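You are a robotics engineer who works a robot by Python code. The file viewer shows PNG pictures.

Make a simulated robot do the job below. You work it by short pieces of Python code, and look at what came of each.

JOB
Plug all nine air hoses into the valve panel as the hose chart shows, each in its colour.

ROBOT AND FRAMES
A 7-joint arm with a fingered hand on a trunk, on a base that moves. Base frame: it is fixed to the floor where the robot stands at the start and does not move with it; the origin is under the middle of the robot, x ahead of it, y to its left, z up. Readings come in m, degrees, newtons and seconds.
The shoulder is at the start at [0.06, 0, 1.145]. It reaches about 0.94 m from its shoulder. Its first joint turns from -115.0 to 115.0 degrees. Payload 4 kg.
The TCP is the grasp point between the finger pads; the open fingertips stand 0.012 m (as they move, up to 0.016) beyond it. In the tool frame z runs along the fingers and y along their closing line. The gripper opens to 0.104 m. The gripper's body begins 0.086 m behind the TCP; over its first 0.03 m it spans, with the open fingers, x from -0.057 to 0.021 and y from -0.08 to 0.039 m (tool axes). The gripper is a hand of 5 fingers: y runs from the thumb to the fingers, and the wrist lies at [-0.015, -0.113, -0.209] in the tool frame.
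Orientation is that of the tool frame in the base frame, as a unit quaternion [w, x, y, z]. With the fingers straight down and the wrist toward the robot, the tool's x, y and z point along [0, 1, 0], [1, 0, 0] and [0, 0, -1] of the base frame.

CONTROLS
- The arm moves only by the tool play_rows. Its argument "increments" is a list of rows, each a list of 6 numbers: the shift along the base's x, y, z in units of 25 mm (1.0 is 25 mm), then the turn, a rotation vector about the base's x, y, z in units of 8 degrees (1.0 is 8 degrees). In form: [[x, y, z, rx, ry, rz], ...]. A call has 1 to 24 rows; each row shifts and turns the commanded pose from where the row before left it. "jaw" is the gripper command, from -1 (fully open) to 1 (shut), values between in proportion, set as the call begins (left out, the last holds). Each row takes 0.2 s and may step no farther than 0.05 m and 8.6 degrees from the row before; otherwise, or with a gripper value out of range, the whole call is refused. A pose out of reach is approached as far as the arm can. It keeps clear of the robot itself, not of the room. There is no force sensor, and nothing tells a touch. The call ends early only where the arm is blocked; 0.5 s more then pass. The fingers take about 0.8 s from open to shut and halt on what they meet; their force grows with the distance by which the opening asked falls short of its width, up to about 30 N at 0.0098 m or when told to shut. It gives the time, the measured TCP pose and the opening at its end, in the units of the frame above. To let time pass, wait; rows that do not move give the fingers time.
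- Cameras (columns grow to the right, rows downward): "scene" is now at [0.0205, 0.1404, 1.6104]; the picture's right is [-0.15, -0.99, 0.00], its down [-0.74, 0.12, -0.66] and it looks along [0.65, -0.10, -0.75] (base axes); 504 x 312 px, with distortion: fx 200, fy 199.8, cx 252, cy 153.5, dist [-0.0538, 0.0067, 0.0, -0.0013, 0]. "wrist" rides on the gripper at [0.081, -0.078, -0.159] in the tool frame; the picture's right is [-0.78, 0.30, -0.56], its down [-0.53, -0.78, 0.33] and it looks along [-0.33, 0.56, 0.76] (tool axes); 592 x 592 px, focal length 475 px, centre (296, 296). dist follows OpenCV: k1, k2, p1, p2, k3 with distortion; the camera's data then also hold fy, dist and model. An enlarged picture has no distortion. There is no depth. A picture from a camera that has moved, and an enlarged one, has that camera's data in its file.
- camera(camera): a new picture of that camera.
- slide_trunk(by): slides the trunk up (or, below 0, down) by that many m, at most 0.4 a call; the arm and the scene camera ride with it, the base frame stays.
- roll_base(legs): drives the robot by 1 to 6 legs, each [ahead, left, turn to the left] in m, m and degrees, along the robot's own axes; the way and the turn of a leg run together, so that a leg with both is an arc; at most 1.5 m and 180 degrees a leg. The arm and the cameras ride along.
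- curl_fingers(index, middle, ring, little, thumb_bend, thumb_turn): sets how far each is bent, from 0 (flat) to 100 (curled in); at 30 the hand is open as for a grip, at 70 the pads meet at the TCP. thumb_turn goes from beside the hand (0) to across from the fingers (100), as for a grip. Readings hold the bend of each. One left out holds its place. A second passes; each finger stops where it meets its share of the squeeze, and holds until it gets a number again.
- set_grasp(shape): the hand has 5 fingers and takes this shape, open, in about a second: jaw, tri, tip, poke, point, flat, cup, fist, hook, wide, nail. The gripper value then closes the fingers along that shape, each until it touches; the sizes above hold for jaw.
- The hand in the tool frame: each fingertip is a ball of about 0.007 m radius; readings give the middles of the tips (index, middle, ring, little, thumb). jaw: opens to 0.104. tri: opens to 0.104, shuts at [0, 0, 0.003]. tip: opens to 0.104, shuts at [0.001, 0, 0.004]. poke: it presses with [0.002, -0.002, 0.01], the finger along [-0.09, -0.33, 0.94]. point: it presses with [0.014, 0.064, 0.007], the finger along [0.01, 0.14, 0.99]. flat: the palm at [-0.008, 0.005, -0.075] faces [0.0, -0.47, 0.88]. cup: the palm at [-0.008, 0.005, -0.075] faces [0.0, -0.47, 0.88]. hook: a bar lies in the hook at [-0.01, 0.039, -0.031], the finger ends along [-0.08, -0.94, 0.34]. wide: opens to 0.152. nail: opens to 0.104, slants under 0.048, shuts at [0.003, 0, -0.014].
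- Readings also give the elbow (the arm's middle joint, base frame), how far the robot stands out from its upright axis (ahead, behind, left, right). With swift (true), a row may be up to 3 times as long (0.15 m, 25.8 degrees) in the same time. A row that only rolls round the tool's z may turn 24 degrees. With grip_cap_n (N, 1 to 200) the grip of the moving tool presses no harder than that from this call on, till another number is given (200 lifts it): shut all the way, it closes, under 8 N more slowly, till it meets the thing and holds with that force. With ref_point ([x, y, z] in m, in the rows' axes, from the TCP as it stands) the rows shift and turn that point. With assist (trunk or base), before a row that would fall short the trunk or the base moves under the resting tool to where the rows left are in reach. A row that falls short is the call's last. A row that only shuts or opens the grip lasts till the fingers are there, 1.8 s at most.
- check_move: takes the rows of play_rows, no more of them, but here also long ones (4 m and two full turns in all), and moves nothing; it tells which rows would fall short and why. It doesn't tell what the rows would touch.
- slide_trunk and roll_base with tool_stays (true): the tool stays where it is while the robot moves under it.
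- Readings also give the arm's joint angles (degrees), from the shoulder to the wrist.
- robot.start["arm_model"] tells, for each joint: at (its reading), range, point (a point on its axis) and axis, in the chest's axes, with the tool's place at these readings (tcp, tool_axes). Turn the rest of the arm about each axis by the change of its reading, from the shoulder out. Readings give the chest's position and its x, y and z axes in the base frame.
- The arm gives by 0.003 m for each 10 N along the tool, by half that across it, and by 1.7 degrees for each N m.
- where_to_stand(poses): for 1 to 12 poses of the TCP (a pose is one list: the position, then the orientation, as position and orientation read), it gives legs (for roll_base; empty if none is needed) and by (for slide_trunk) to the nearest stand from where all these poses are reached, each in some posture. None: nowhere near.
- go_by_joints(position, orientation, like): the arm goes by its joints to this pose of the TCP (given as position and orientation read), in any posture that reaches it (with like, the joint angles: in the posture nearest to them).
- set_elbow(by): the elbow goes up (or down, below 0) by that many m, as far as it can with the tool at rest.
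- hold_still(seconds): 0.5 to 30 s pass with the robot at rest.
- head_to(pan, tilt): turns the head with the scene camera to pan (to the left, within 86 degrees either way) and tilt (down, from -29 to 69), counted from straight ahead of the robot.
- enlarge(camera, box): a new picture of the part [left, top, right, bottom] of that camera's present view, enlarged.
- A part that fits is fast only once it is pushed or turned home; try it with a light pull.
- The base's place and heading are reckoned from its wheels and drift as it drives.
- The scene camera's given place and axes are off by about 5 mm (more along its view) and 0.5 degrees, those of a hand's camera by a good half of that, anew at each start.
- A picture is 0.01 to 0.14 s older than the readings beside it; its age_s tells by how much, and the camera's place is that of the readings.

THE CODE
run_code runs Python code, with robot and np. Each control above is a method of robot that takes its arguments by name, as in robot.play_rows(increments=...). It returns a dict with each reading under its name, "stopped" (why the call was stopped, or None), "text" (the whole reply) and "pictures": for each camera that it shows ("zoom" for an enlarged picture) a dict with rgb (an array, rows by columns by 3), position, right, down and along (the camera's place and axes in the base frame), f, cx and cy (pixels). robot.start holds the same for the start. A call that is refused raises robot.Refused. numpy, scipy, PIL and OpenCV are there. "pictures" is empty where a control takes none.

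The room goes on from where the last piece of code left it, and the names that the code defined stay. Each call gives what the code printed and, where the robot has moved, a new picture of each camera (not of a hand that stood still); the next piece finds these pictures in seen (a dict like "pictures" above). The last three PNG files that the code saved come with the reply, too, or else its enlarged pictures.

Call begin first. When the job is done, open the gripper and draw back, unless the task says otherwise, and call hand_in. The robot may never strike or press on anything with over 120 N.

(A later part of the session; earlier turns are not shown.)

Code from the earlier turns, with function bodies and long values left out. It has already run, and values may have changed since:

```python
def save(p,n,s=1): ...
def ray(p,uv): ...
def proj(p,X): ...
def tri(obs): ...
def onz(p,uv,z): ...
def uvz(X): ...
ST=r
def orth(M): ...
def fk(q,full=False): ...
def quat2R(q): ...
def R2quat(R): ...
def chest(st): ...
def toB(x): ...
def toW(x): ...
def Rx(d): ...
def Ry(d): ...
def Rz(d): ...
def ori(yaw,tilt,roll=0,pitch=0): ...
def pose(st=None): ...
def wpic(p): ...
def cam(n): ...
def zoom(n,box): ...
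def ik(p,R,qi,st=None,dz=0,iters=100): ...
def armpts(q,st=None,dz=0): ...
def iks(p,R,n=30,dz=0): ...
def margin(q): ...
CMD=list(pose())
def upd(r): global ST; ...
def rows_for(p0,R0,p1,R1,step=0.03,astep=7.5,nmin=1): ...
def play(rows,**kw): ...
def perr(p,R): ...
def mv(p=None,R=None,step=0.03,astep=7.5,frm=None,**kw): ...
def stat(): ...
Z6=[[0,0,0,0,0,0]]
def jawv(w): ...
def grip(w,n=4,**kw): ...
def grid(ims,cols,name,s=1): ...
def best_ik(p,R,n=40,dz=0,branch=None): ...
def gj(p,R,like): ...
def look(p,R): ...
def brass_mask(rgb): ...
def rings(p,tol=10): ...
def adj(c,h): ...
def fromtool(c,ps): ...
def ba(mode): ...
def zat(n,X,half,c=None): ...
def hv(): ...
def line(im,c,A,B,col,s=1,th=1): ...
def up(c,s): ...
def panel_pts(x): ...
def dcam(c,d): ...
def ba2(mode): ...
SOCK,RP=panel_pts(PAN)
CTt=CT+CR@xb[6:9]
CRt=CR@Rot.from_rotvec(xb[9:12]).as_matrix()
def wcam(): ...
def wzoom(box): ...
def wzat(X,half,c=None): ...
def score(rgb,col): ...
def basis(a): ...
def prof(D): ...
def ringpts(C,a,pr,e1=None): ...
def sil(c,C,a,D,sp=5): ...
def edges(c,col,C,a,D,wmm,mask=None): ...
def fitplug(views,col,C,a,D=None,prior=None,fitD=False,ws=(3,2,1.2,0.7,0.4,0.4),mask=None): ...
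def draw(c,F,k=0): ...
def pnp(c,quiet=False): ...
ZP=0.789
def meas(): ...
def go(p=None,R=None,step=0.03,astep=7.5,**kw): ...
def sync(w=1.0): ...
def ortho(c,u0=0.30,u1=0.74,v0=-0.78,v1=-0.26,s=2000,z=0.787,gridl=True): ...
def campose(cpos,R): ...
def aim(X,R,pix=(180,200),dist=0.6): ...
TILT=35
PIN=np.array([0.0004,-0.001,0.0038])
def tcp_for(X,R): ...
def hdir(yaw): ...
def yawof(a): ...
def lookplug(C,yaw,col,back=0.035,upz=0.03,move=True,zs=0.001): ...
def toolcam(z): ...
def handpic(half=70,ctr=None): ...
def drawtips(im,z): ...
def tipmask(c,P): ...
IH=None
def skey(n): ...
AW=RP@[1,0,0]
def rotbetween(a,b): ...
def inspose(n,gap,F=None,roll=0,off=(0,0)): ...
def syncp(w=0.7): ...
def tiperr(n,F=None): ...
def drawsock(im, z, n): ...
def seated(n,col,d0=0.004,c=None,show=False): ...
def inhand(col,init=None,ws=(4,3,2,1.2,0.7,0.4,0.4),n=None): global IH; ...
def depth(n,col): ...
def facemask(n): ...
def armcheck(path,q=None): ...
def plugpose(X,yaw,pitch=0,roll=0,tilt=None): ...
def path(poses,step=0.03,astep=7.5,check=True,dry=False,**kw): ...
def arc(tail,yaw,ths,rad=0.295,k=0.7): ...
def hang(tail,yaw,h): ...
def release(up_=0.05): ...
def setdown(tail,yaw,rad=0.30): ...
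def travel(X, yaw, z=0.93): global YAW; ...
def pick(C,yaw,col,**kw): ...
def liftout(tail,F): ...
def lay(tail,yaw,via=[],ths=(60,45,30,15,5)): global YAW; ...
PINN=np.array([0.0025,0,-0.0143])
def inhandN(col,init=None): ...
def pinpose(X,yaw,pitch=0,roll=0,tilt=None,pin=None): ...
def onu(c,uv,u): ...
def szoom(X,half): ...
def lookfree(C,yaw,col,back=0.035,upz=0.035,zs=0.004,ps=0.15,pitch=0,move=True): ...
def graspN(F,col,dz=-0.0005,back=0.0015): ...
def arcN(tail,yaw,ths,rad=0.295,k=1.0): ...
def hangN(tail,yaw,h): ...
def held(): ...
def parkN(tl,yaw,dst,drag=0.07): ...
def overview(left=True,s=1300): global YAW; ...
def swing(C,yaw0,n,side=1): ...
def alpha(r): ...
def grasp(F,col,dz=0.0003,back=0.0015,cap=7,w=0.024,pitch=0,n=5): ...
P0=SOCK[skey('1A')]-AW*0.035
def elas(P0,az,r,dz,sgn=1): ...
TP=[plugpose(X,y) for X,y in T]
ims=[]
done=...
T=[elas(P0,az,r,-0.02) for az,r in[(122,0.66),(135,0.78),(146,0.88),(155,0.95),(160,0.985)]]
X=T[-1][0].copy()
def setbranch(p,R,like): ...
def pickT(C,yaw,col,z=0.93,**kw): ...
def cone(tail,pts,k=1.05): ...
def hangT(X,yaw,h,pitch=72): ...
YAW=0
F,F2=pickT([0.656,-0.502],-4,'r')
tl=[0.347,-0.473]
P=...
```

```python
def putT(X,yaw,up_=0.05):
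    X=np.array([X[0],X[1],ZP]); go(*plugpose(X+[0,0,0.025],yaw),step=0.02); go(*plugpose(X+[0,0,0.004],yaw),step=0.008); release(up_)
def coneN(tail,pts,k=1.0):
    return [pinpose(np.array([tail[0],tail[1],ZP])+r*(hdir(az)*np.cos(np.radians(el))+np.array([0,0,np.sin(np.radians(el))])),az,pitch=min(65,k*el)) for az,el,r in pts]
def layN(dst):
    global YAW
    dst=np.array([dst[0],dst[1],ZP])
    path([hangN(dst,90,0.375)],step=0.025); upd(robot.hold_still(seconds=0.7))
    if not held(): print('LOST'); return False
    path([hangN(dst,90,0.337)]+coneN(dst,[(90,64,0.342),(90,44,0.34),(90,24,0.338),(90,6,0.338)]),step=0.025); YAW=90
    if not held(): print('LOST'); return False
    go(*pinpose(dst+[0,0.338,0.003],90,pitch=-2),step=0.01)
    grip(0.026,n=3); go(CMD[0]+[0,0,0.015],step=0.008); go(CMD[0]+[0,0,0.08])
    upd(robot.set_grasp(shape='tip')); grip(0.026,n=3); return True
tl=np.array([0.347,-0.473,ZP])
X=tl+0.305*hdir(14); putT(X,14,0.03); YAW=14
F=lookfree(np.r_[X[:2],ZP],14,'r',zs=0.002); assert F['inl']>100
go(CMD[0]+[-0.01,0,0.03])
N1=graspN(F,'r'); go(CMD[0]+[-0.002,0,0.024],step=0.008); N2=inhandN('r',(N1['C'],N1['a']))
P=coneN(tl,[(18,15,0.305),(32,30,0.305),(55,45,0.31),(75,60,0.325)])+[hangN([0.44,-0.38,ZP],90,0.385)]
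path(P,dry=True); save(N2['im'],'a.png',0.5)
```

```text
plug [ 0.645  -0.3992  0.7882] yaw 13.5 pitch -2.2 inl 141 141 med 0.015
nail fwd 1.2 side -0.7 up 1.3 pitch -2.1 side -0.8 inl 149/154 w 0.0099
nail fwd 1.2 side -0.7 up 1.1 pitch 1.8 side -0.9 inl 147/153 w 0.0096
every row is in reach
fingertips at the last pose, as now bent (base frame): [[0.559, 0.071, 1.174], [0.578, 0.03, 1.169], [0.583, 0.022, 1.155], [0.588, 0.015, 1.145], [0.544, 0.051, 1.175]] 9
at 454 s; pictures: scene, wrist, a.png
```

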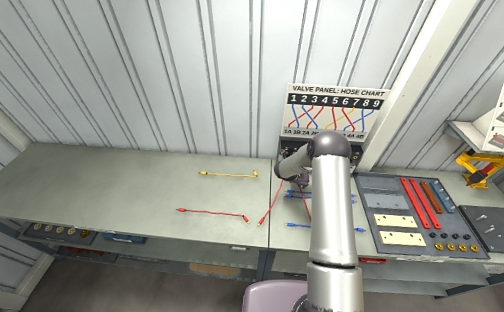

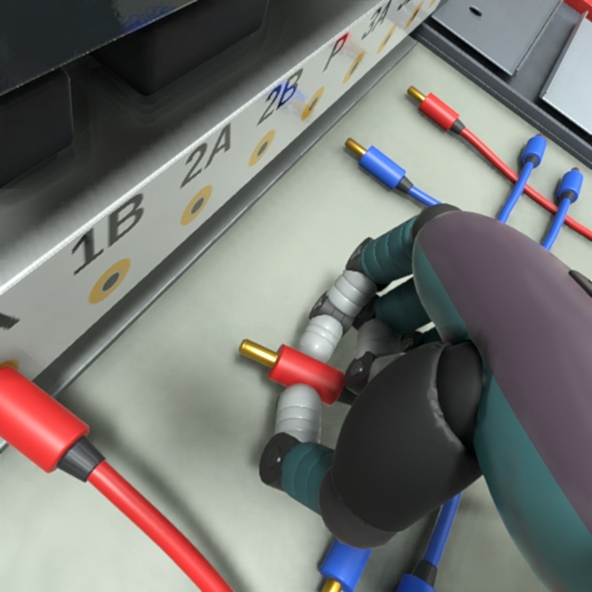

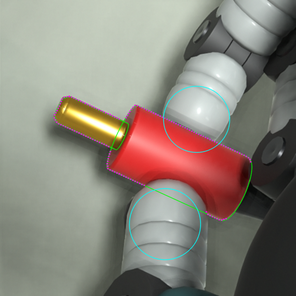

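```python
path(P,step=0.025); assert held()
print(layN([0.52,-0.22])); stat()
z=overview(s=1000)
```

```text
True
p [0.521  0.1203 0.8743] err mm [1.  1.6 1.8] deg [-0.1 -0.1  0. ] q [-71.5, 67.6, -37.1, 72.3, 22.4, 16.4, 48.7] w 0.0237 chest z 1.146
at 488 s; pictures: scene, wrist, a.png
```

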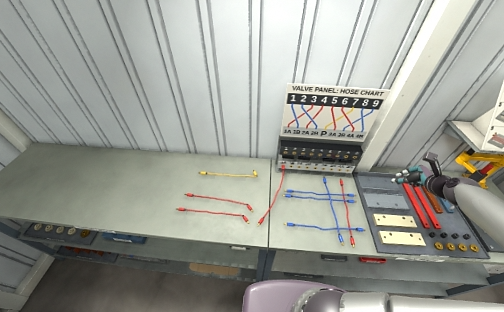

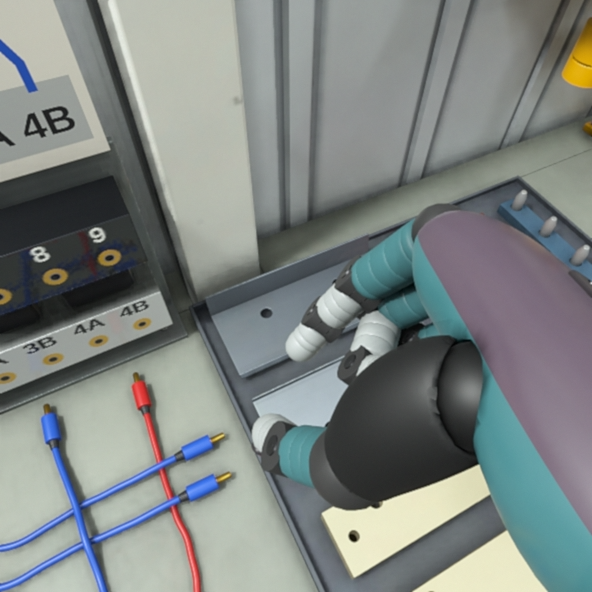

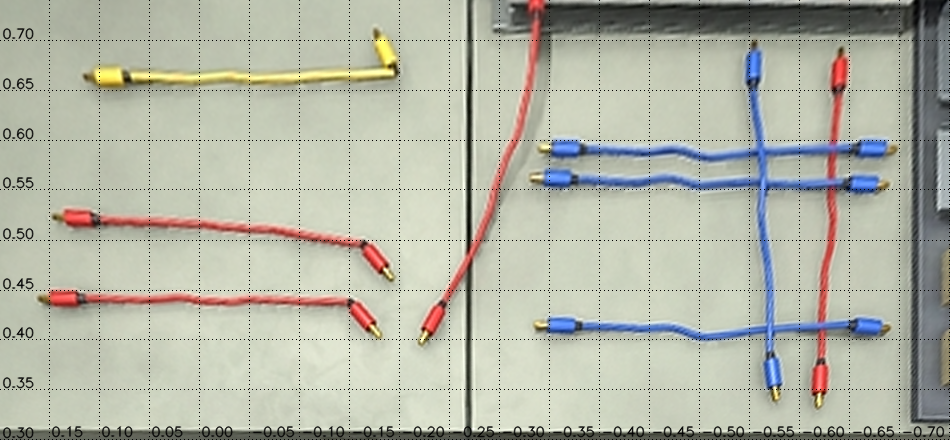

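```python
setbranch(*plugpose([0.56,-0.6,0.97],0),[15,35,5,115,75,-35,10]); YAW=0
C=np.array([0.664,-0.640,ZP]); travel(C-hdir(-4)*0.035,-4); sync()
F=lookfree(C,-4,'r',zs=0.002); assert F['inl']>100
F1=grasp(F,'r'); 
go(CMD[0]+[0,0,0.004]); go(*plugpose([F['C'][0]-0.002,-0.600,ZP+0.004],5),step=0.01); release(0.03)
C=np.array([0.672,-0.559,ZP]); F=lookfree(C,0,'b',zs=0.002); save(F['im'],'a.png',0.7); stat()
```

```text
plug [ 0.6622 -0.6384  0.7885] yaw -3.4 pitch 0.3 inl 145 146 med 0.013
inhand fwd 1.2 side -1.0 up -1.1 | pitch 0.5 side -0.1 | inl 125/141 med 0.039 w 0.0066
plug [ 0.6686 -0.5327  0.7897] yaw -1.1 pitch -0.3 inl 132 132 med 0.018
p [ 0.6357 -0.5598  0.8258] err mm [ 0.9 -0.  -1.1] deg [-0.1  0.  -0. ] q [10.8, 62.6, 2.8, 92.4, 66.5, -36.2, 16.9] w 0.0267 chest z 1.145
at 505 s; pictures: scene, wrist, a.png
```

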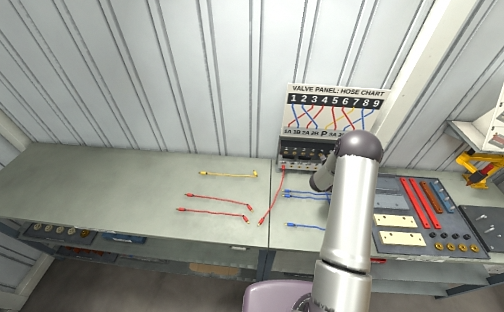

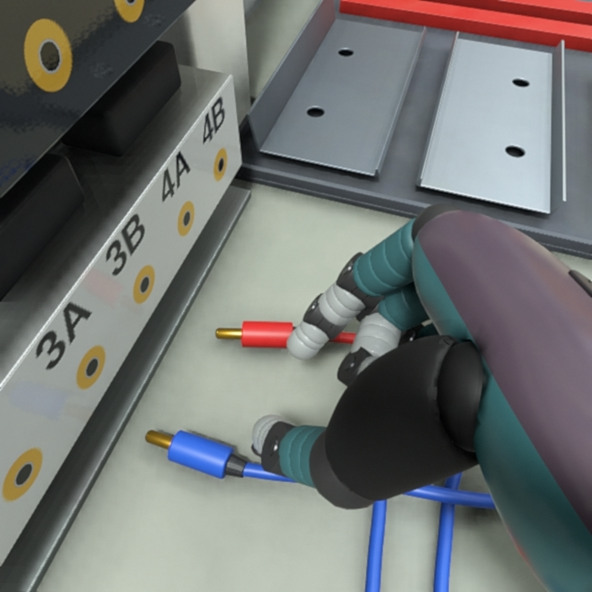

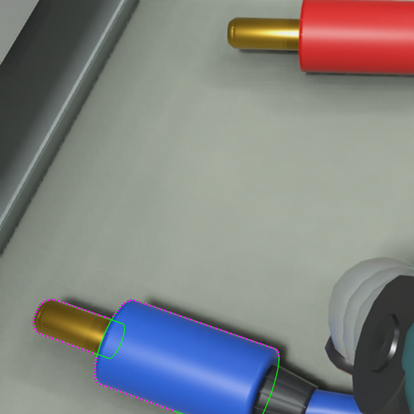

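```python
FAST=(2,1.2,0.7,0.4)
def track(col,n=None,ws=FAST):
    F=inhand(col,(IH['C'],IH['a']),ws=ws,n=n)
    if F['inl']<0.7*max(F['n'],60) and held(): F=inhand(col,(IH['C'],IH['a']),ws=(5,4,3,2,1.2,0.7,0.4),n=n)
    return F
def ok(F): return held() and F['inl']>45 and F['up']>-3.5
def camfront(p,R):
    return (p+R@CTt)[0]+0.021
def align(n,col,roll=0):
    for gap,w in((0.022,0.7),(0.007,0.4)):
        go(*inspose(n,gap,roll=roll),step=0.012,astep=5); c,k,d=syncp(w); F=track(col); tiperr(n)
        if not ok(F): return False
    for it in range(3):
        go(*inspose(n,0.0025,roll=roll),step=0.006,astep=4); c,k,d=syncp(0.3); F=track(col); e=tiperr(n)
        if not ok(F): return False
        if np.hypot(e[1],e[2])<0.8: break
    return True
def start(n,col,roll=0,dep=0.0045):
    p,R=inspose(n,-dep,roll=roll); assert camfront(p,R)<0.741,'camera too close'
    go(p,R,step=0.003); return depth(n,col)
F=lookfree(F['C'],F['yaw'],'b',zs=0.002); assert F['inl']>100
F1=grasp(F,'b'); go(CMD[0]+[-0.002,0,0.016],step=0.008); track('b')
path([plugpose([0.66,-0.545,0.83],-2),plugpose([0.655,-0.62,0.84],-5),plugpose([0.655,-0.666,0.837],-3)],step=0.02); track('b')
if align('4B','b'):
    d,im=start('4B','b'); save(im,'a.png',0.8)
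stat()
```

```text
plug [ 0.6689 -0.5326  0.7887] yaw -1.0 pitch -0.3 inl 144 144 med 0.015
inhand fwd -0.0 side -1.2 up -0.5 | pitch 0.2 side -6.6 | inl 137/137 med 0.031 w 0.0069
inhand fwd -0.2 side -0.8 up -0.8 | pitch 3.4 side -8.6 | inl 131/141 med 0.038 w 0.0092
inhand fwd 0.6 side -0.9 up -0.9 | pitch 5.6 side -1.7 | inl 132/141 med 0.026 w 0.0076
inhand fwd 0.7 side -0.9 up -1.2 | pitch 7.6 side -1.6 | inl 133/142 med 0.027 w 0.0075
  tip rel socket u -21.3 v -0.3 z 0.5 | yaw -0.1 pitch 2.2
inhand fwd 0.2 side -0.1 up -1.6 | pitch 10.5 side -3.8 | inl 139/143 med 0.019 w 0.0075
  tip rel socket u -8.0 v -1.1 z 0.4 | yaw 2.2 pitch 2.8
fit failed need at least one array to concatenate
  tip rel socket u -2.4 v 0.1 z 0.1 | yaw 0.0 pitch -0.0
p [ 0.6787 -0.6664  0.8408] err mm [ 1.1  0.1 -1.5] deg [-0.1  0.   0. ] q [21.5, 67.4, 7.3, 69.5, 100.1, -36.2, -33.0] w 0.0 chest z 1.145
at 519 s; pictures: scene, wrist, 593_zoom.png, 596_zoom.png, 599_zoom.png
```

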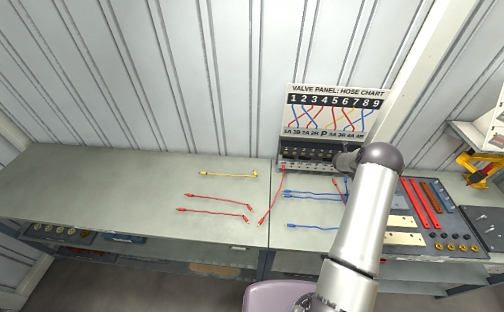

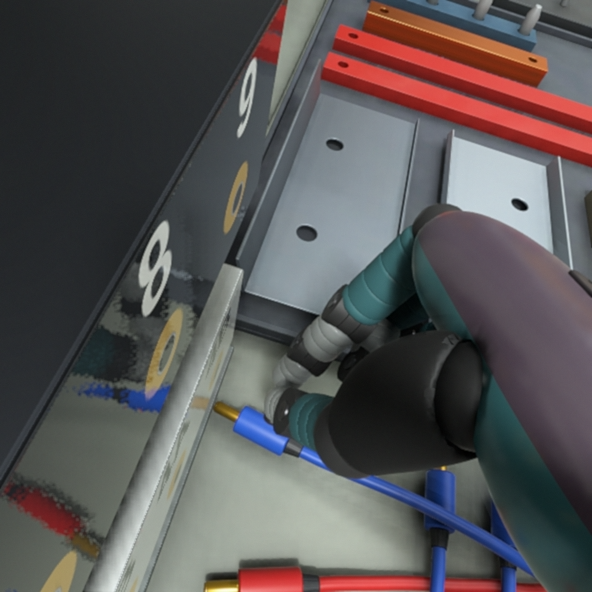

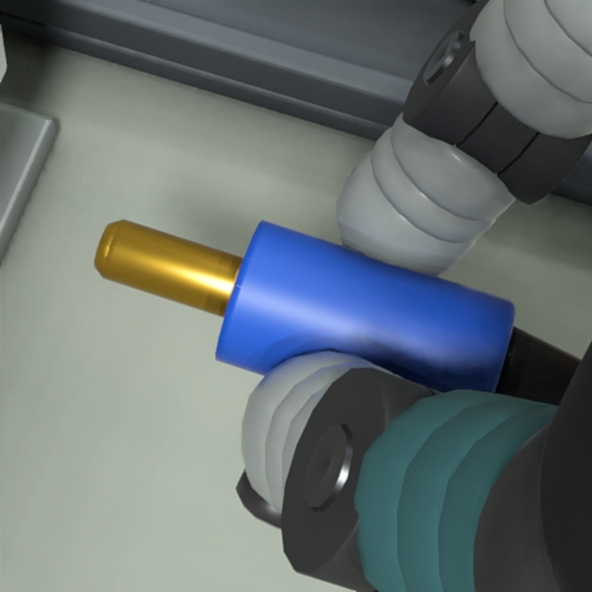

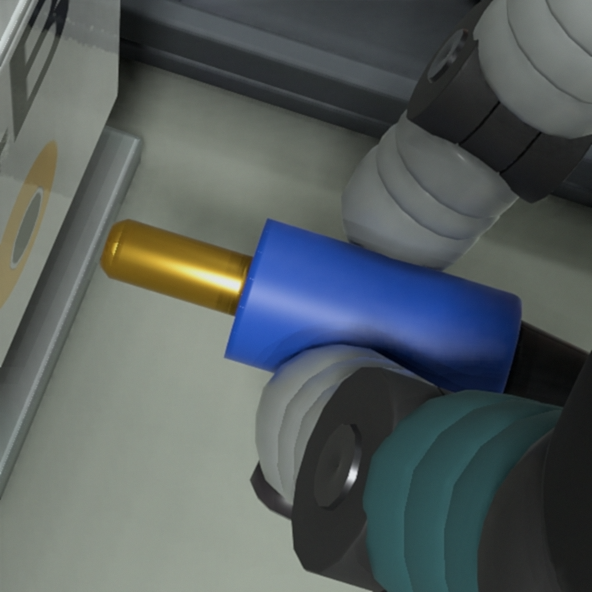

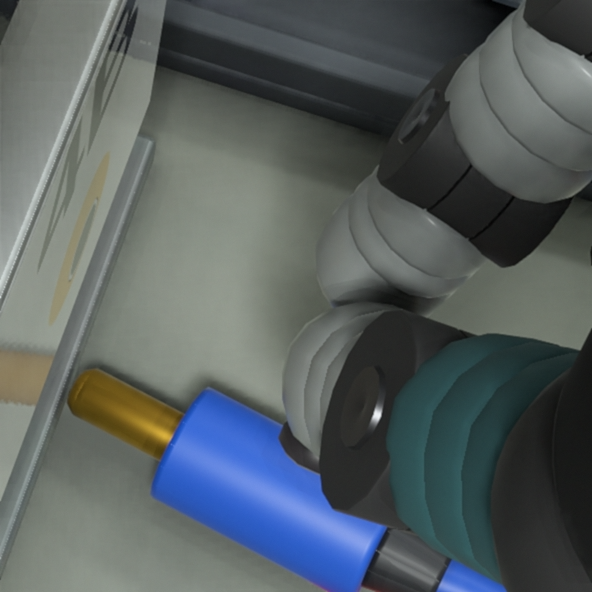

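```python
def onx(c,uv,x):
    o,d=ray(c,uv); return o+d*(x-o[0])/d[0]
TC=dict(position=CTt,right=CRt[:,0],down=CRt[:,1],along=CRt[:,2],f=475.4,cx=296,cy=296); print(CTt)
for nm,uv,x in [('thumb IP cap',(270,462),0.012),('index DIP cap',(322,307),0.011),('index PIP cap',(354,257),0.014),('middle DIP cap',(357,369),-0.003)]: print(nm,onx(TC,uv,x)-PINN)
go(CMD[0]+[-0.03,0,0.01]); grip(0.026,n=3); YAW=0
go(*plugpose([0.58,-0.60,0.90],10)); c=sync(); save(ortho(c,u0=0.45,u1=0.74,v0=-0.76,v1=-0.45,s=2000),'a.png')
```

```text
[ 0.0809 -0.0772 -0.1577]
thumb IP cap [ 0.0095 -0.0383 -0.0114]
index DIP cap [ 0.0085  0.0234 -0.0088]
index PIP cap [ 0.0115  0.038  -0.0259]
middle DIP cap [-0.0055  0.0006 -0.0216]
Traceback (most recent call last):
  File "code67", line 7, in <module>
    go(*plugpose([0.58,-0.60,0.90],10)); c=sync(); save(ortho(c,u0=0.45,u1=0.74,v0=-0.76,v1=-0.45,s=2000),'a.png')
                                                        ~~~~~^^^^^^^^^^^^^^^^^^^^^^^^^^^^^^^^^^^^^^^^^^^^
  File "code23", line 22, in ortho
    y=int((u1-u)*s); im[y,::4]=0; cv2.putText(im,'%.2f'%u,(2,y-2),0,0.45,(0,0,0),1,cv2.LINE_AA)
                     ~~^^^^^^^
IndexError: index 580 is out of bounds for axis 0 with size 580
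at 523 s; pictures: scene, wrist
```

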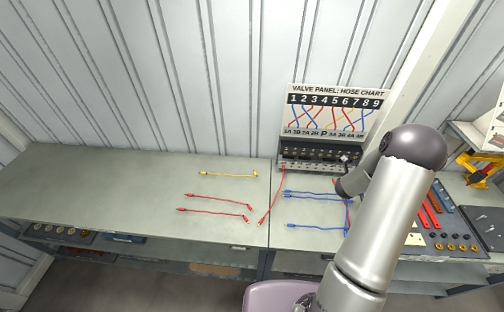

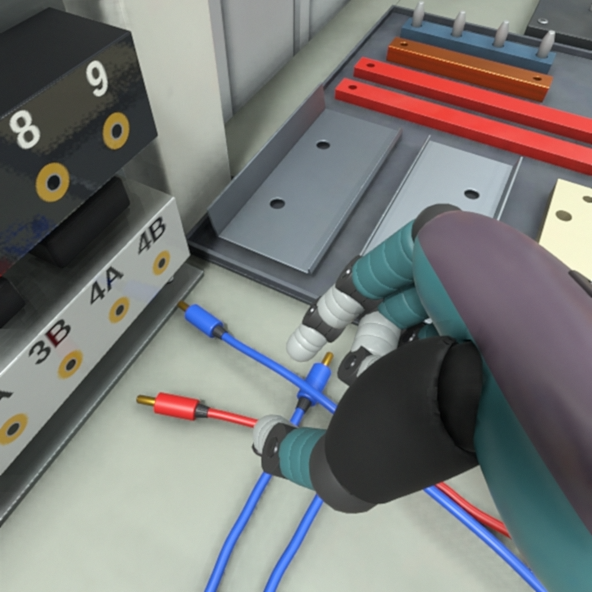

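```python
X=onz(c,(203,320),ZP); y=yawof(X-onz(c,(222,334),ZP)); print(X,y)
F=lookfree(X,y,'b',zs=0.002); assert F['inl']>100
F1=grasp(F,'b'); go(CMD[0]+[0,0,0.004]); go(*plugpose([0.654,-0.664,ZP+0.004],0),step=0.008); release(0.03)
F=lookfree(np.array([0.655,-0.664,ZP]),0,'b',zs=0.002); save(F['im'],'a.png',0.6)
TN=20; ATN=np.array([np.cos(np.radians(TN)),0,np.sin(np.radians(TN))]); NTN=np.array([ATN[2],0,-ATN[0]])
print(camfront(F['C']-F['a']*0.004-ori(F['yaw'],TN)@PINN,ori(F['yaw'],TN)))
```

```text
[ 0.6834 -0.6639  0.789 ] -10.910805073709504
plug [ 0.6824 -0.6624  0.7904] yaw -12.6 pitch -5.4 inl 139 140 med 0.027
inhand fwd 0.9 side -1.2 up -0.8 | pitch -2.6 side -2.2 | inl 119/135 med 0.037 w 0.0077
plug [ 0.656  -0.679   0.7909] yaw -16.8 pitch -7.2 inl 130 130 med 0.027
0.7191130310476711
at 535 s; pictures: scene, wrist, a.png
```

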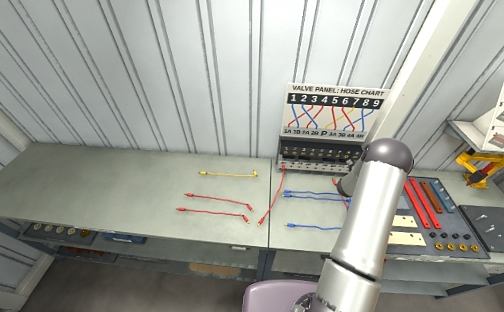

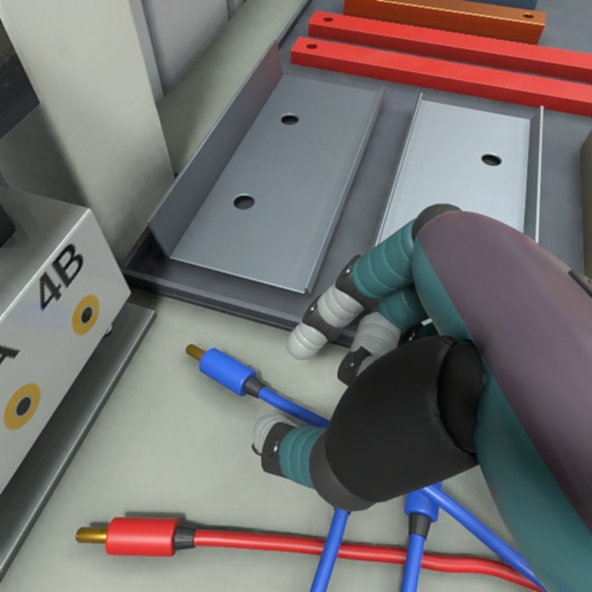

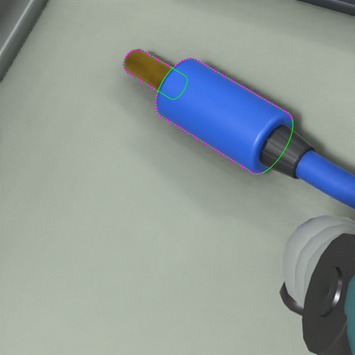

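```python
def graspP(F,col,dz=-0.001,back=0.003,w=0.024,wc=0.007,pitch=0):
    C=F['C']; yaw=F['yaw']; R=ori(yaw,TILT,pitch=pitch); G=C-F['a']*back
    grip(w,n=2)
    go(tcp_for(G+[0,0,0.012],R),R); sync(0.5); go(tcp_for(G+[0,0,dz],R),R,step=0.006)
    r=upd(robot.play_rows(increments=Z6*5,jaw=jawv(wc),grip_cap_n=200))
    return inhand(col,(PIN+R.T@(C-G-[0,0,dz]),R.T@F['a']))
F1=graspP(F,'b'); print(ST['fingertips'][0],ST['fingertips'][4])
go(CMD[0]+[-0.002,0,0.016],step=0.008); F2=track('b'); print(ST['fingertips'][0],ST['fingertips'][4])
go(*plugpose([0.655,-0.668,0.837],-5),step=0.012); F3=track('b'); print(ST['fingertips'][0],ST['fingertips'][4])
if F3['up']>-1.2 and align('4B','b'):
    d,im=start('4B','b'); save(im,'a.png',0.8)
else: save(IH['im'],'a.png',0.8)
stat()
```

```text
inhand fwd 3.7 side -1.2 up 1.3 | pitch -6.8 side -1.3 | inl 143/143 med 0.030 w 0.0113
[0.0011, 0.0101, 0.0047] [0.0004, -0.0147, 0.0017]
inhand fwd 3.9 side -1.3 up 0.8 | pitch -4.2 side -1.3 | inl 144/144 med 0.030 w 0.0100
[0.0011, 0.0101, 0.0047] [0.0014, -0.0153, 0.0028]
inhand fwd 4.3 side -1.1 up 0.6 | pitch -0.9 side 0.5 | inl 147/147 med 0.021 w 0.0088
[0.0011, 0.0101, 0.0047] [0.0014, -0.0153, 0.0028]
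inhand fwd 4.0 side -1.1 up 0.7 | pitch 1.0 side -0.1 | inl 148/148 med 0.023 w 0.0095
  tip rel socket u -23.1 v -0.3 z -0.3 | yaw 0.6 pitch 1.8
inhand fwd 4.1 side -0.9 up 1.0 | pitch 2.8 side 0.2 | inl 150/150 med 0.028 w 0.0095
  tip rel socket u -7.1 v -0.3 z 2.0 | yaw -0.3 pitch 1.9
inhand fwd 4.2 side -1.6 up 0.9 | pitch 5.9 side 0.6 | inl 151/152 med 0.034 w 0.0079
  tip rel socket u -2.0 v -0.0 z 0.8 | yaw -0.1 pitch 3.1
inhand fwd 3.8 side -1.3 up 0.7 | pitch 8.0 side -0.6 | inl 98/99 med 0.026 w 0.0085
  depth 2.6 (v 0.3 z 0.6) arm lag [-1.4  0.2 -0.1]
p [ 0.6797 -0.6686  0.8399] err mm [-0.3 -0.3 -0.1] deg [ 0.   0.2 -0.3] q [18.0, 66.5, -1.4, 73.5, 93.5, -25.3, -21.4] w 0.0085 chest z 1.1436
at 547 s; pictures: scene, wrist, a.png
```

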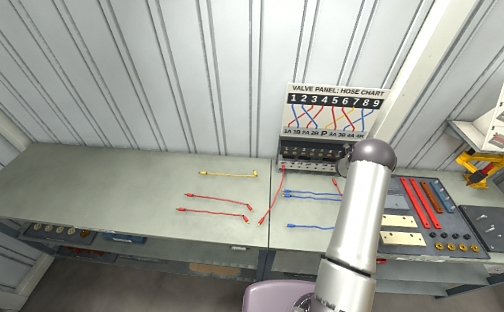

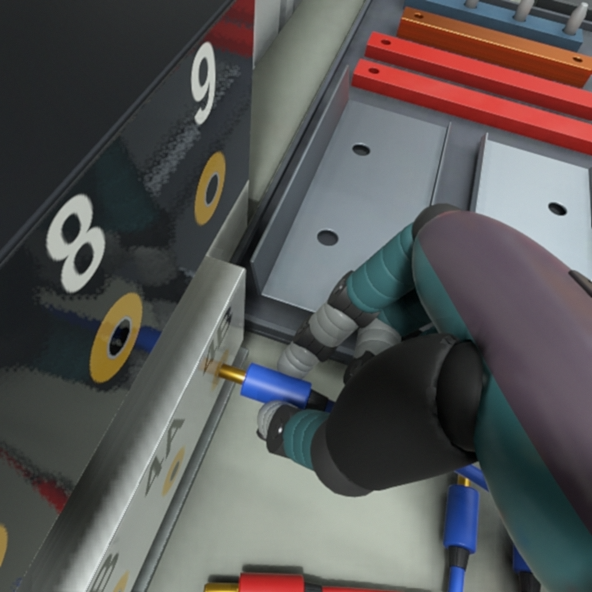

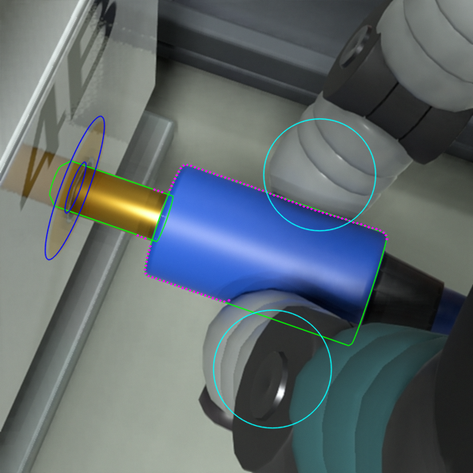

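```python
def push(n,col,cap=15):
    upd(robot.play_rows(increments=Z6*2,jaw=1,grip_cap_n=cap)); sync(0.6)
    F0=track(col,n); d,im=depth(n,col); up0=F0['up']; hist=[d]
    for k in range(12):
        s=0.003 if d<9 else 0.002
        go(CMD[0]+AW*s,step=0.003); d,im=depth(n,col); hist.append(d); lag=-(meas()[1]-CMD[0])@AW
        if not held() or IH['up']<-2.2 or IH['up']>3.5 or IH['fwd']<-3: print('SLIPPING'); break
        if d>13.2 and hist[-2]>12.8: break
        if lag>0.008: print('lag limit'); break
    lag=max(0,-(meas()[1]-CMD[0])@AW)
    go(CMD[0]-AW*(lag+0.0008),step=0.003); F=track(col,n)   # unload, then a light pull
    return im
def letgo(n,col,d0=(0.014,0.010,0.005),up_=0.02):
    grip(0.024,n=3,grip_cap_n=200); sync(0.6)
    go(CMD[0]+[-0.008,0,0.018],step=0.01)
    go(tcp_for(SOCK[skey(n)]+[-0.07,0,up_],ori(0,35)),ori(0,35),step=0.02)
    return seated(n,col,list(d0))
im=push('4B','b'); Fs=letgo('4B','b'); grid([im,Fs['im']],2,'a.png',0.6)
```

```text
inhand fwd 4.1 side -0.8 up 0.9 | pitch 7.2 side -1.7 | inl 88/91 med 0.029 w 0.0082
inhand fwd 4.1 side -0.8 up 0.9 | pitch 7.3 side -1.7 | inl 91/93 med 0.026 w 0.0082
  depth 3.0 (v 0.3 z 0.6) arm lag [-0.6  0.1  0. ]
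inhand fwd 3.8 side -1.2 up -2.1 | pitch 2.4 side -1.1 | inl 41/41 med 0.008 w 0.0069
  depth 6.9 (v -0.3 z -2.7) arm lag [ 0.9 -0.7  1.9]
inhand fwd -9.9 side -1.5 up -1.3 | pitch -0.8 side -3.5 | inl 10/16 med 0.095 w 0.0045
  depth -5.2 (v 1.9 z 0.5) arm lag [-0.4  0.2  4.4]
SLIPPING
fit failed need at least one array to concatenate
fit failed need at least one array to concatenate
4B depth 4.9 v 0.3 z 0.6 yaw -0.1 pitch 5.1 inl 124/128
at 554 s; pictures: scene, wrist, a.png
```

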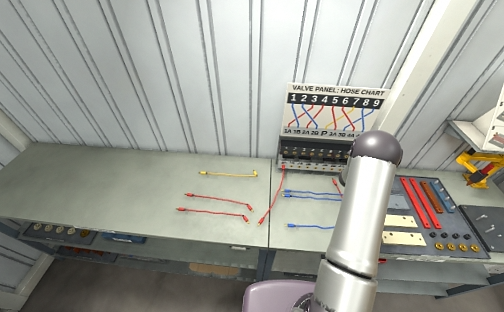

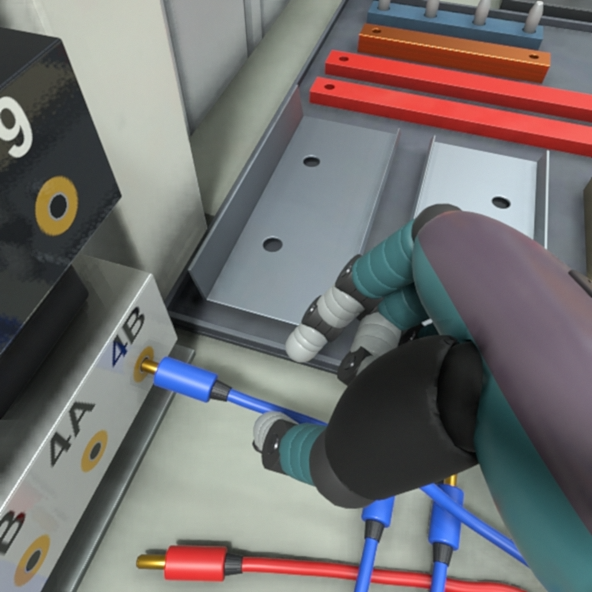

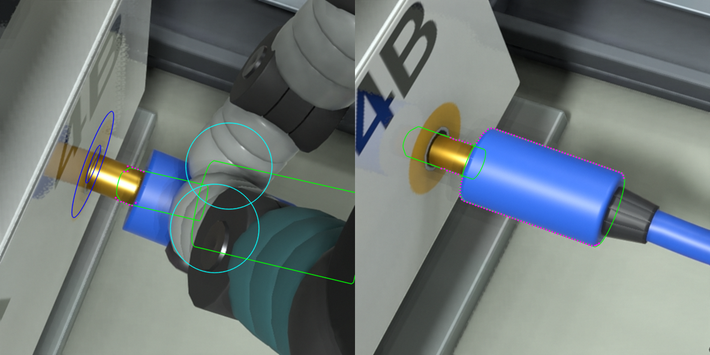

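```python
def regrasp(Fs,n,col,tilt=40,deep=0.002,back=0.003,cap=15,roll=0):
    C=Fs['C']; a=Fs['a']; R=ori(yawof(a),tilt,roll=roll,pitch=np.degrees(np.arcsin(a[2])))
    nup=ori(yawof(a),0,roll=roll,pitch=np.degrees(np.arcsin(a[2])))@[0,0,-1.]
    G=C-a*back-nup*deep
    go(tcp_for(G+[-0.004,0,0]+nup*0.02,R),R); sync(0.3); go(tcp_for(G,R),R,step=0.007)
    upd(robot.play_rows(increments=Z6*5,jaw=1,grip_cap_n=cap))
    global IH
    IH=dict(C=PIN+R.T@(C-G),a=R.T@a); F=track(col,n,ws=(3,2,1.2,0.7,0.4))
    # straighten about the socket mouth
    Q=rotbetween(a,AW); S=SOCK[skey(n)]
    go(S+Q@(CMD[0]-S),Q@CMD[1],step=0.002,astep=3)
    return depth(n,col)
def push(n,col,d):
    hist=[d]; im=None; p0=meas()[1]-CMD[0]
    for k in range(18):
        go(CMD[0]+AW*0.0015); d,im=depth(n,col); hist.append(d); lag=-(meas()[1]-CMD[0]-p0)@AW
        if not held() or IH['up']<-1.2 or IH['up']>5 or IH['fwd']<-3 or IH['inl']<35: print('SLIPPING'); return im,False
        if d>13.2 and hist[-2]>12.8: break
        if lag>0.007: print('lag limit'); break
    lag=max(0,-(meas()[1]-CMD[0]-p0)@AW)
    go(CMD[0]-AW*(lag+0.0008),step=0.003); F=track(col,n)   # unload, then a light pull
    return im,True
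import io,contextlib
def quiet(f,*a,**k):
    b=io.StringIO()
    try:
        with contextlib.redirect_stdout(b): r=f(*a,**k)
    except Exception: print(b.getvalue()); raise
    return r,b.getvalue()
d,im0=regrasp(Fs,'4B','b'); im,g=push('4B','b',d); Fs=letgo('4B','b'); grid([im0,im,Fs['im']],3,'a.png',0.6)
```

```text
inhand fwd 3.4 side 0.6 up -0.0 | pitch -1.9 side -2.1 | inl 75/87 med 0.024 w 0.0086
inhand fwd 3.4 side 0.7 up 0.2 | pitch -0.4 side -2.2 | inl 78/90 med 0.023 w 0.0086
  depth 5.3 (v 0.6 z 0.8) arm lag [0.1 0.1 0.1]
inhand fwd 3.3 side 0.7 up 0.1 | pitch -0.6 side -2.4 | inl 79/91 med 0.022 w 0.0086
  depth 5.4 (v 0.7 z 0.9) arm lag [-1.2  0.1  0.4]
inhand fwd 2.7 side 0.6 up 0.4 | pitch 0.5 side -3.6 | inl 77/90 med 0.025 w 0.0086
  depth 6.2 (v 1.3 z 0.5) arm lag [-1.2 -0.  -0.7]
inhand fwd 2.7 side 0.6 up 0.3 | pitch -0.9 side -3.8 | inl 75/88 med 0.026 w 0.0086
  depth 7.2 (v 1.4 z 0.6) arm lag [-1.8 -0.   0.1]
inhand fwd 2.4 side 0.5 up 0.4 | pitch -0.8 side -3.9 | inl 75/87 med 0.027 w 0.0086
  depth 7.3 (v 1.5 z 0.5) arm lag [-2.8  0.1 -0. ]
inhand fwd 2.0 side 0.5 up 0.4 | pitch -0.2 side -4.3 | inl 75/86 med 0.026 w 0.0086
  depth 7.1 (v 1.3 z 0.8) arm lag [-4.1 -0.3 -0.1]
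inhand fwd 1.3 side 0.6 up 0.3 | pitch -0.3 side -4.6 | inl 72/86 med 0.026 w 0.0086
  depth 7.5 (v 1.5 z 1.5) arm lag [-4.5 -0.3  1. ]
inhand fwd 1.0 side 0.6 up 0.4 | pitch 0.2 side -4.7 | inl 72/85 med 0.033 w 0.0086
  depth 7.7 (v 1.5 z 1.6) arm lag [-5.5 -0.3  0.8]
inhand fwd -0.5 side 0.6 up 0.5 | pitch 0.2 side -4.6 | inl 74/87 med 0.030 w 0.0086
  depth 7.2 (v 2.6 z 1.4) arm lag [-6.   0.9  0.6]
inhand fwd -1.2 side 0.5 up 0.7 | pitch -0.1 side -4.4 | inl 70/83 med 0.034 w 0.0086
  depth 7.8 (v 0.8 z 0.4) arm lag [-6.2 -0.9 -0.5]
inhand fwd -3.0 side 0.1 up 0.8 | pitch -0.1 side -4.0 | inl 68/81 med 0.037 w 0.0095
  depth 7.6 (v 1.8 z 0.8) arm lag [-6.2 -0.2  0.1]
SLIPPING
4B depth 6.6 v 0.2 z 0.1 yaw -0.5 pitch -0.7 inl 119/119
at 569 s; pictures: scene, wrist, a.png
```

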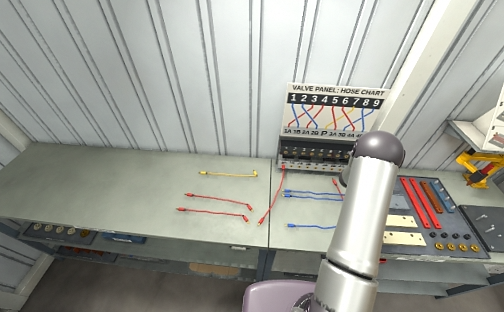

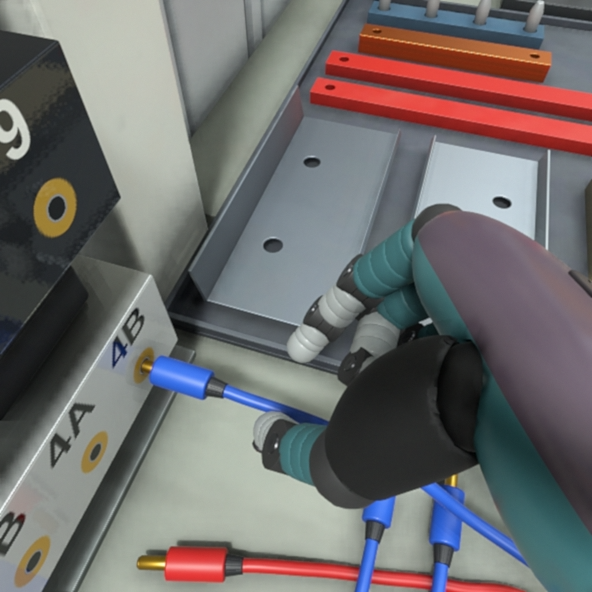

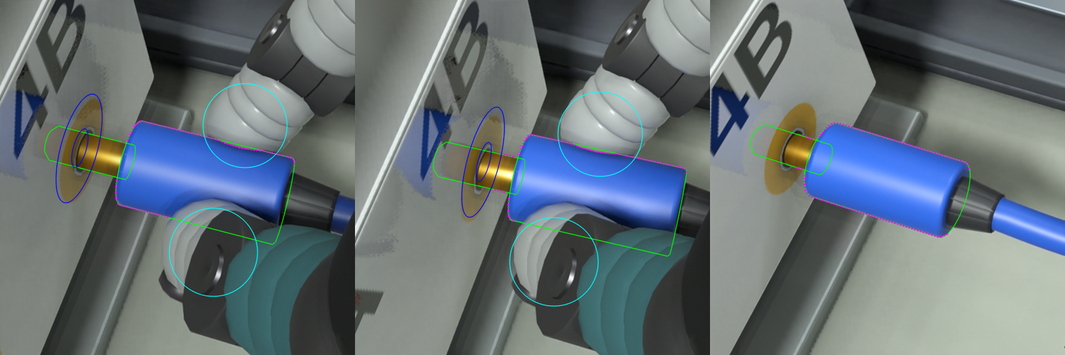

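```python
def wang():
    a=RP.T@meas()[2]@IH['a']; return np.arctan2(a[1],a[0]),np.arcsin(a[2])
def push(n,col,d,steps=20):
    hist=[d]; im=None; p0=meas()[1]-CMD[0]; log=[]; good=True; tot=np.zeros(2)
    for k in range(steps):
        yw,pt=wang(); L=0.027+IH['fwd']*1e-3-min(max(d,0),14)*1e-3
        cor=np.clip([0.7*L*yw,0.35*L*pt],-0.0008,0.0008); cor=np.clip(tot+cor,-0.003,0.003)-tot; tot+=cor
        s=0.0015 if abs(yw)<np.radians(2.5) or k>2 else 0.0
        go(CMD[0]+RP@[s,cor[0],cor[1]]); (d,im),_=quiet(depth,n,col); hist.append(d); lag=-(meas()[1]-CMD[0]-p0)@AW
        log.append('%.1f/%.1f[y%.1f p%.1f f%.1f u%.1f]'%(d,lag*1e3,np.degrees(yw),np.degrees(pt),IH['fwd'],IH['up']))
        if not held() or IH['up']<-1.5 or IH['up']>5 or IH['fwd']<-2.5 or IH['inl']<35: print('SLIPPING'); good=False; break
        if d>13.2 and hist[-2]>12.8: break
        if lag>0.0075: print('lag limit'); break
    print(' '.join(log),'tot',tot*1e3)
    lag=max(0,-(meas()[1]-CMD[0]-p0)@AW)
    go(CMD[0]-AW*(lag+(0.0008 if good and d>12.5 else 0)),step=0.003)   # unload, then a light pull
    return im,good
d,im0=regrasp(Fs,'4B','b',tilt=38,deep=0.002,back=0.004,cap=20); im,g=push('4B','b',d); Fs=letgo('4B','b'); grid([im0,im,Fs['im']],3,'a.png',0.6)
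```

```text
inhand fwd 5.0 side 0.5 up 0.9 | pitch 2.4 side -2.5 | inl 77/91 med 0.030 w 0.0089
inhand fwd 4.9 side 0.5 up 0.9 | pitch 2.2 side -2.4 | inl 80/94 med 0.033 w 0.0090
  depth 7.0 (v 1.1 z 1.8) arm lag [-0.3  0.2  0.1]
7.0/0.1[y2.5 p5.1 f4.9 u0.9] 7.2/1.0[y2.5 p5.1 f4.5 u0.7] 7.0/2.4[y2.4 p3.9 f4.1 u0.4] 8.0/2.6[y2.7 p2.6 f3.9 u0.3] 8.6/3.3[y2.4 p3.0 f3.7 u0.2] 8.1/5.0[y2.9 p2.3 f3.4 u0.1] 8.5/5.7[y3.2 p1.5 f3.0 u0.1] 8.7/6.6[y3.5 p1.6 f2.6 u0.1] 10.4/6.0[y3.7 p2.3 f2.2 u-0.1] 13.8/4.5[y3.5 p1.8 f2.6 u-0.1] 13.8/6.0[y2.5 p2.4 f2.5 u0.0] tot [3. 3.]
4B depth 13.1 v 0.0 z -0.6 yaw -1.2 pitch -3.7 inl 88/88
at 586 s; pictures: scene, wrist, a.png
```

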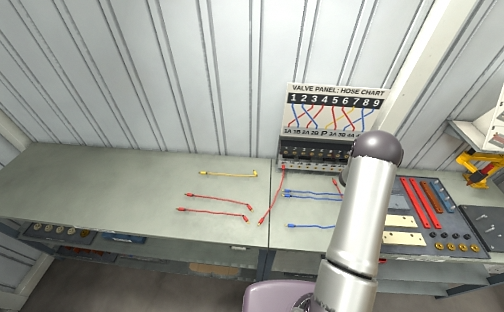

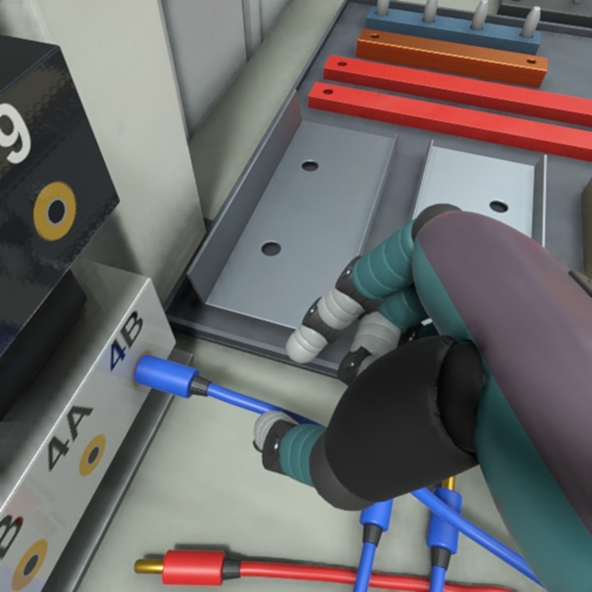

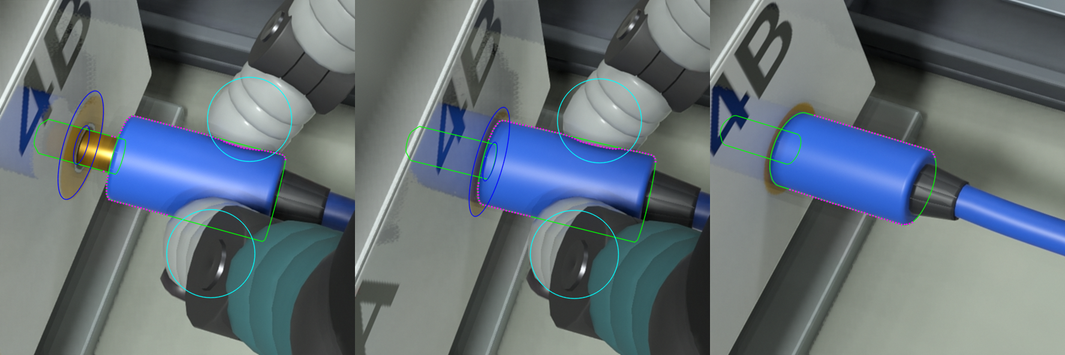

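```python
def push(n,col,d,steps=18):
    hist=[d]; im=None; p0=meas()[1]-CMD[0]; log=[]; good=True
    for k in range(steps):
        go(CMD[0]+AW*0.0015); (d,im),_=quiet(depth,n,col); hist.append(d); lag=-(meas()[1]-CMD[0]-p0)@AW
        log.append('%.1f/%.1f[f%.1f u%.1f]'%(d,lag*1e3,IH['fwd'],IH['up']))
        if not held() or IH['up']<-1.5 or IH['up']>5 or IH['fwd']<-2.5 or IH['inl']<35: print('SLIPPING'); good=False; break
        if d>13.0 and hist[-2]>12.6 and lag>0.004: break
        if lag>0.008: print('lag limit'); break
    print(' '.join(log))
    lag=max(0,-(meas()[1]-CMD[0]-p0)@AW)
    go(CMD[0]-AW*(lag+(0.0008 if good and d>12.5 else 0)),step=0.003)   # unload, then a light pull
    return im,good
YAW=0; z=overview(left=False)
```

```text
at 588 s; pictures: scene, wrist, a.png
```

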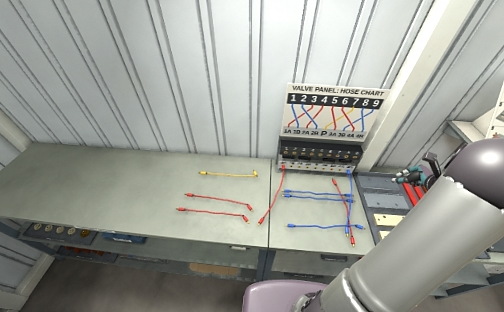

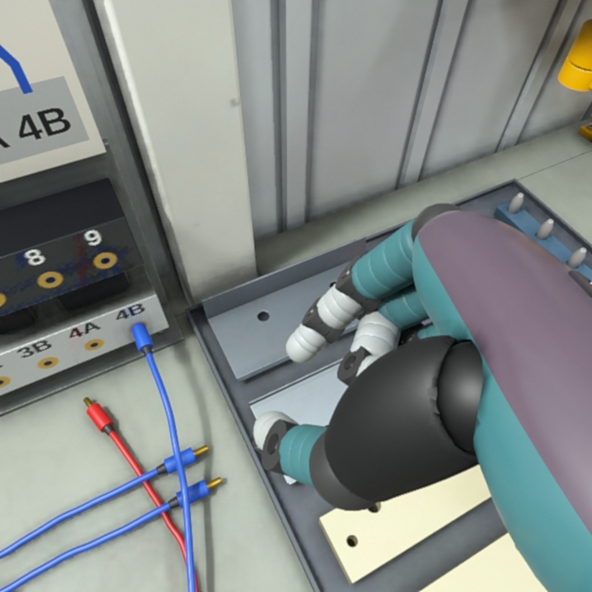

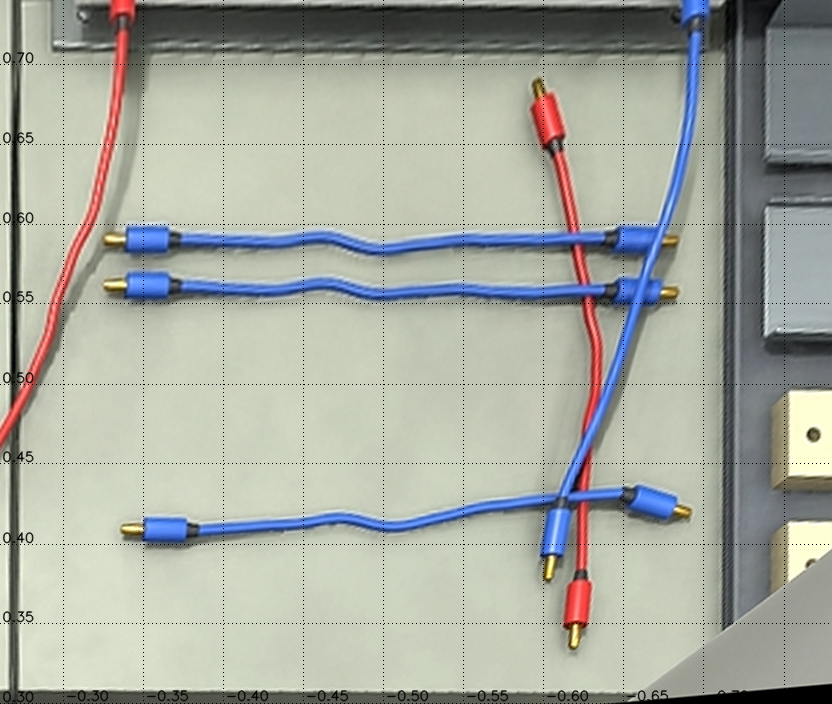

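```python
travel(np.array([0.48,-0.60,0]),110,z=0.97)
F,F2=pickT([0.408,-0.607,ZP+0.002],170,'b')
go(*plugpose([0.406,-0.612,0.815],172),step=0.01)
go(*plugpose([0.400,-0.676,0.815],184),step=0.012); print(held())
go(*plugpose([0.400,-0.678,ZP+0.008],184),step=0.008); release(0.08); YAW=184; stat()
save(zat('scene',[0.45,-0.6,0.79],50),'a.png',1.2)
```

```text
plug [ 0.406  -0.6062  0.7926] yaw 173.5 pitch -11.7 inl 136 138 med 0.026
inhand fwd 2.5 side -1.6 up -3.0 | pitch -8.3 side 1.1 | inl 110/122 med 0.043 w 0.0045
inhand fwd 2.4 side -1.6 up -3.1 | pitch -7.2 side 1.4 | inl 111/121 med 0.039 w 0.0044
True
p [ 0.4014 -0.6751  0.8794] err mm [-1.   1.7 -0.5] deg [ 0.  -0.2 -0.1] q [37.7, 76.1, -3.4, 45.9, 10.2, 106.7, -123.9] w 0.027 chest z 1.1447
at 609 s; pictures: scene, wrist, a.png
```

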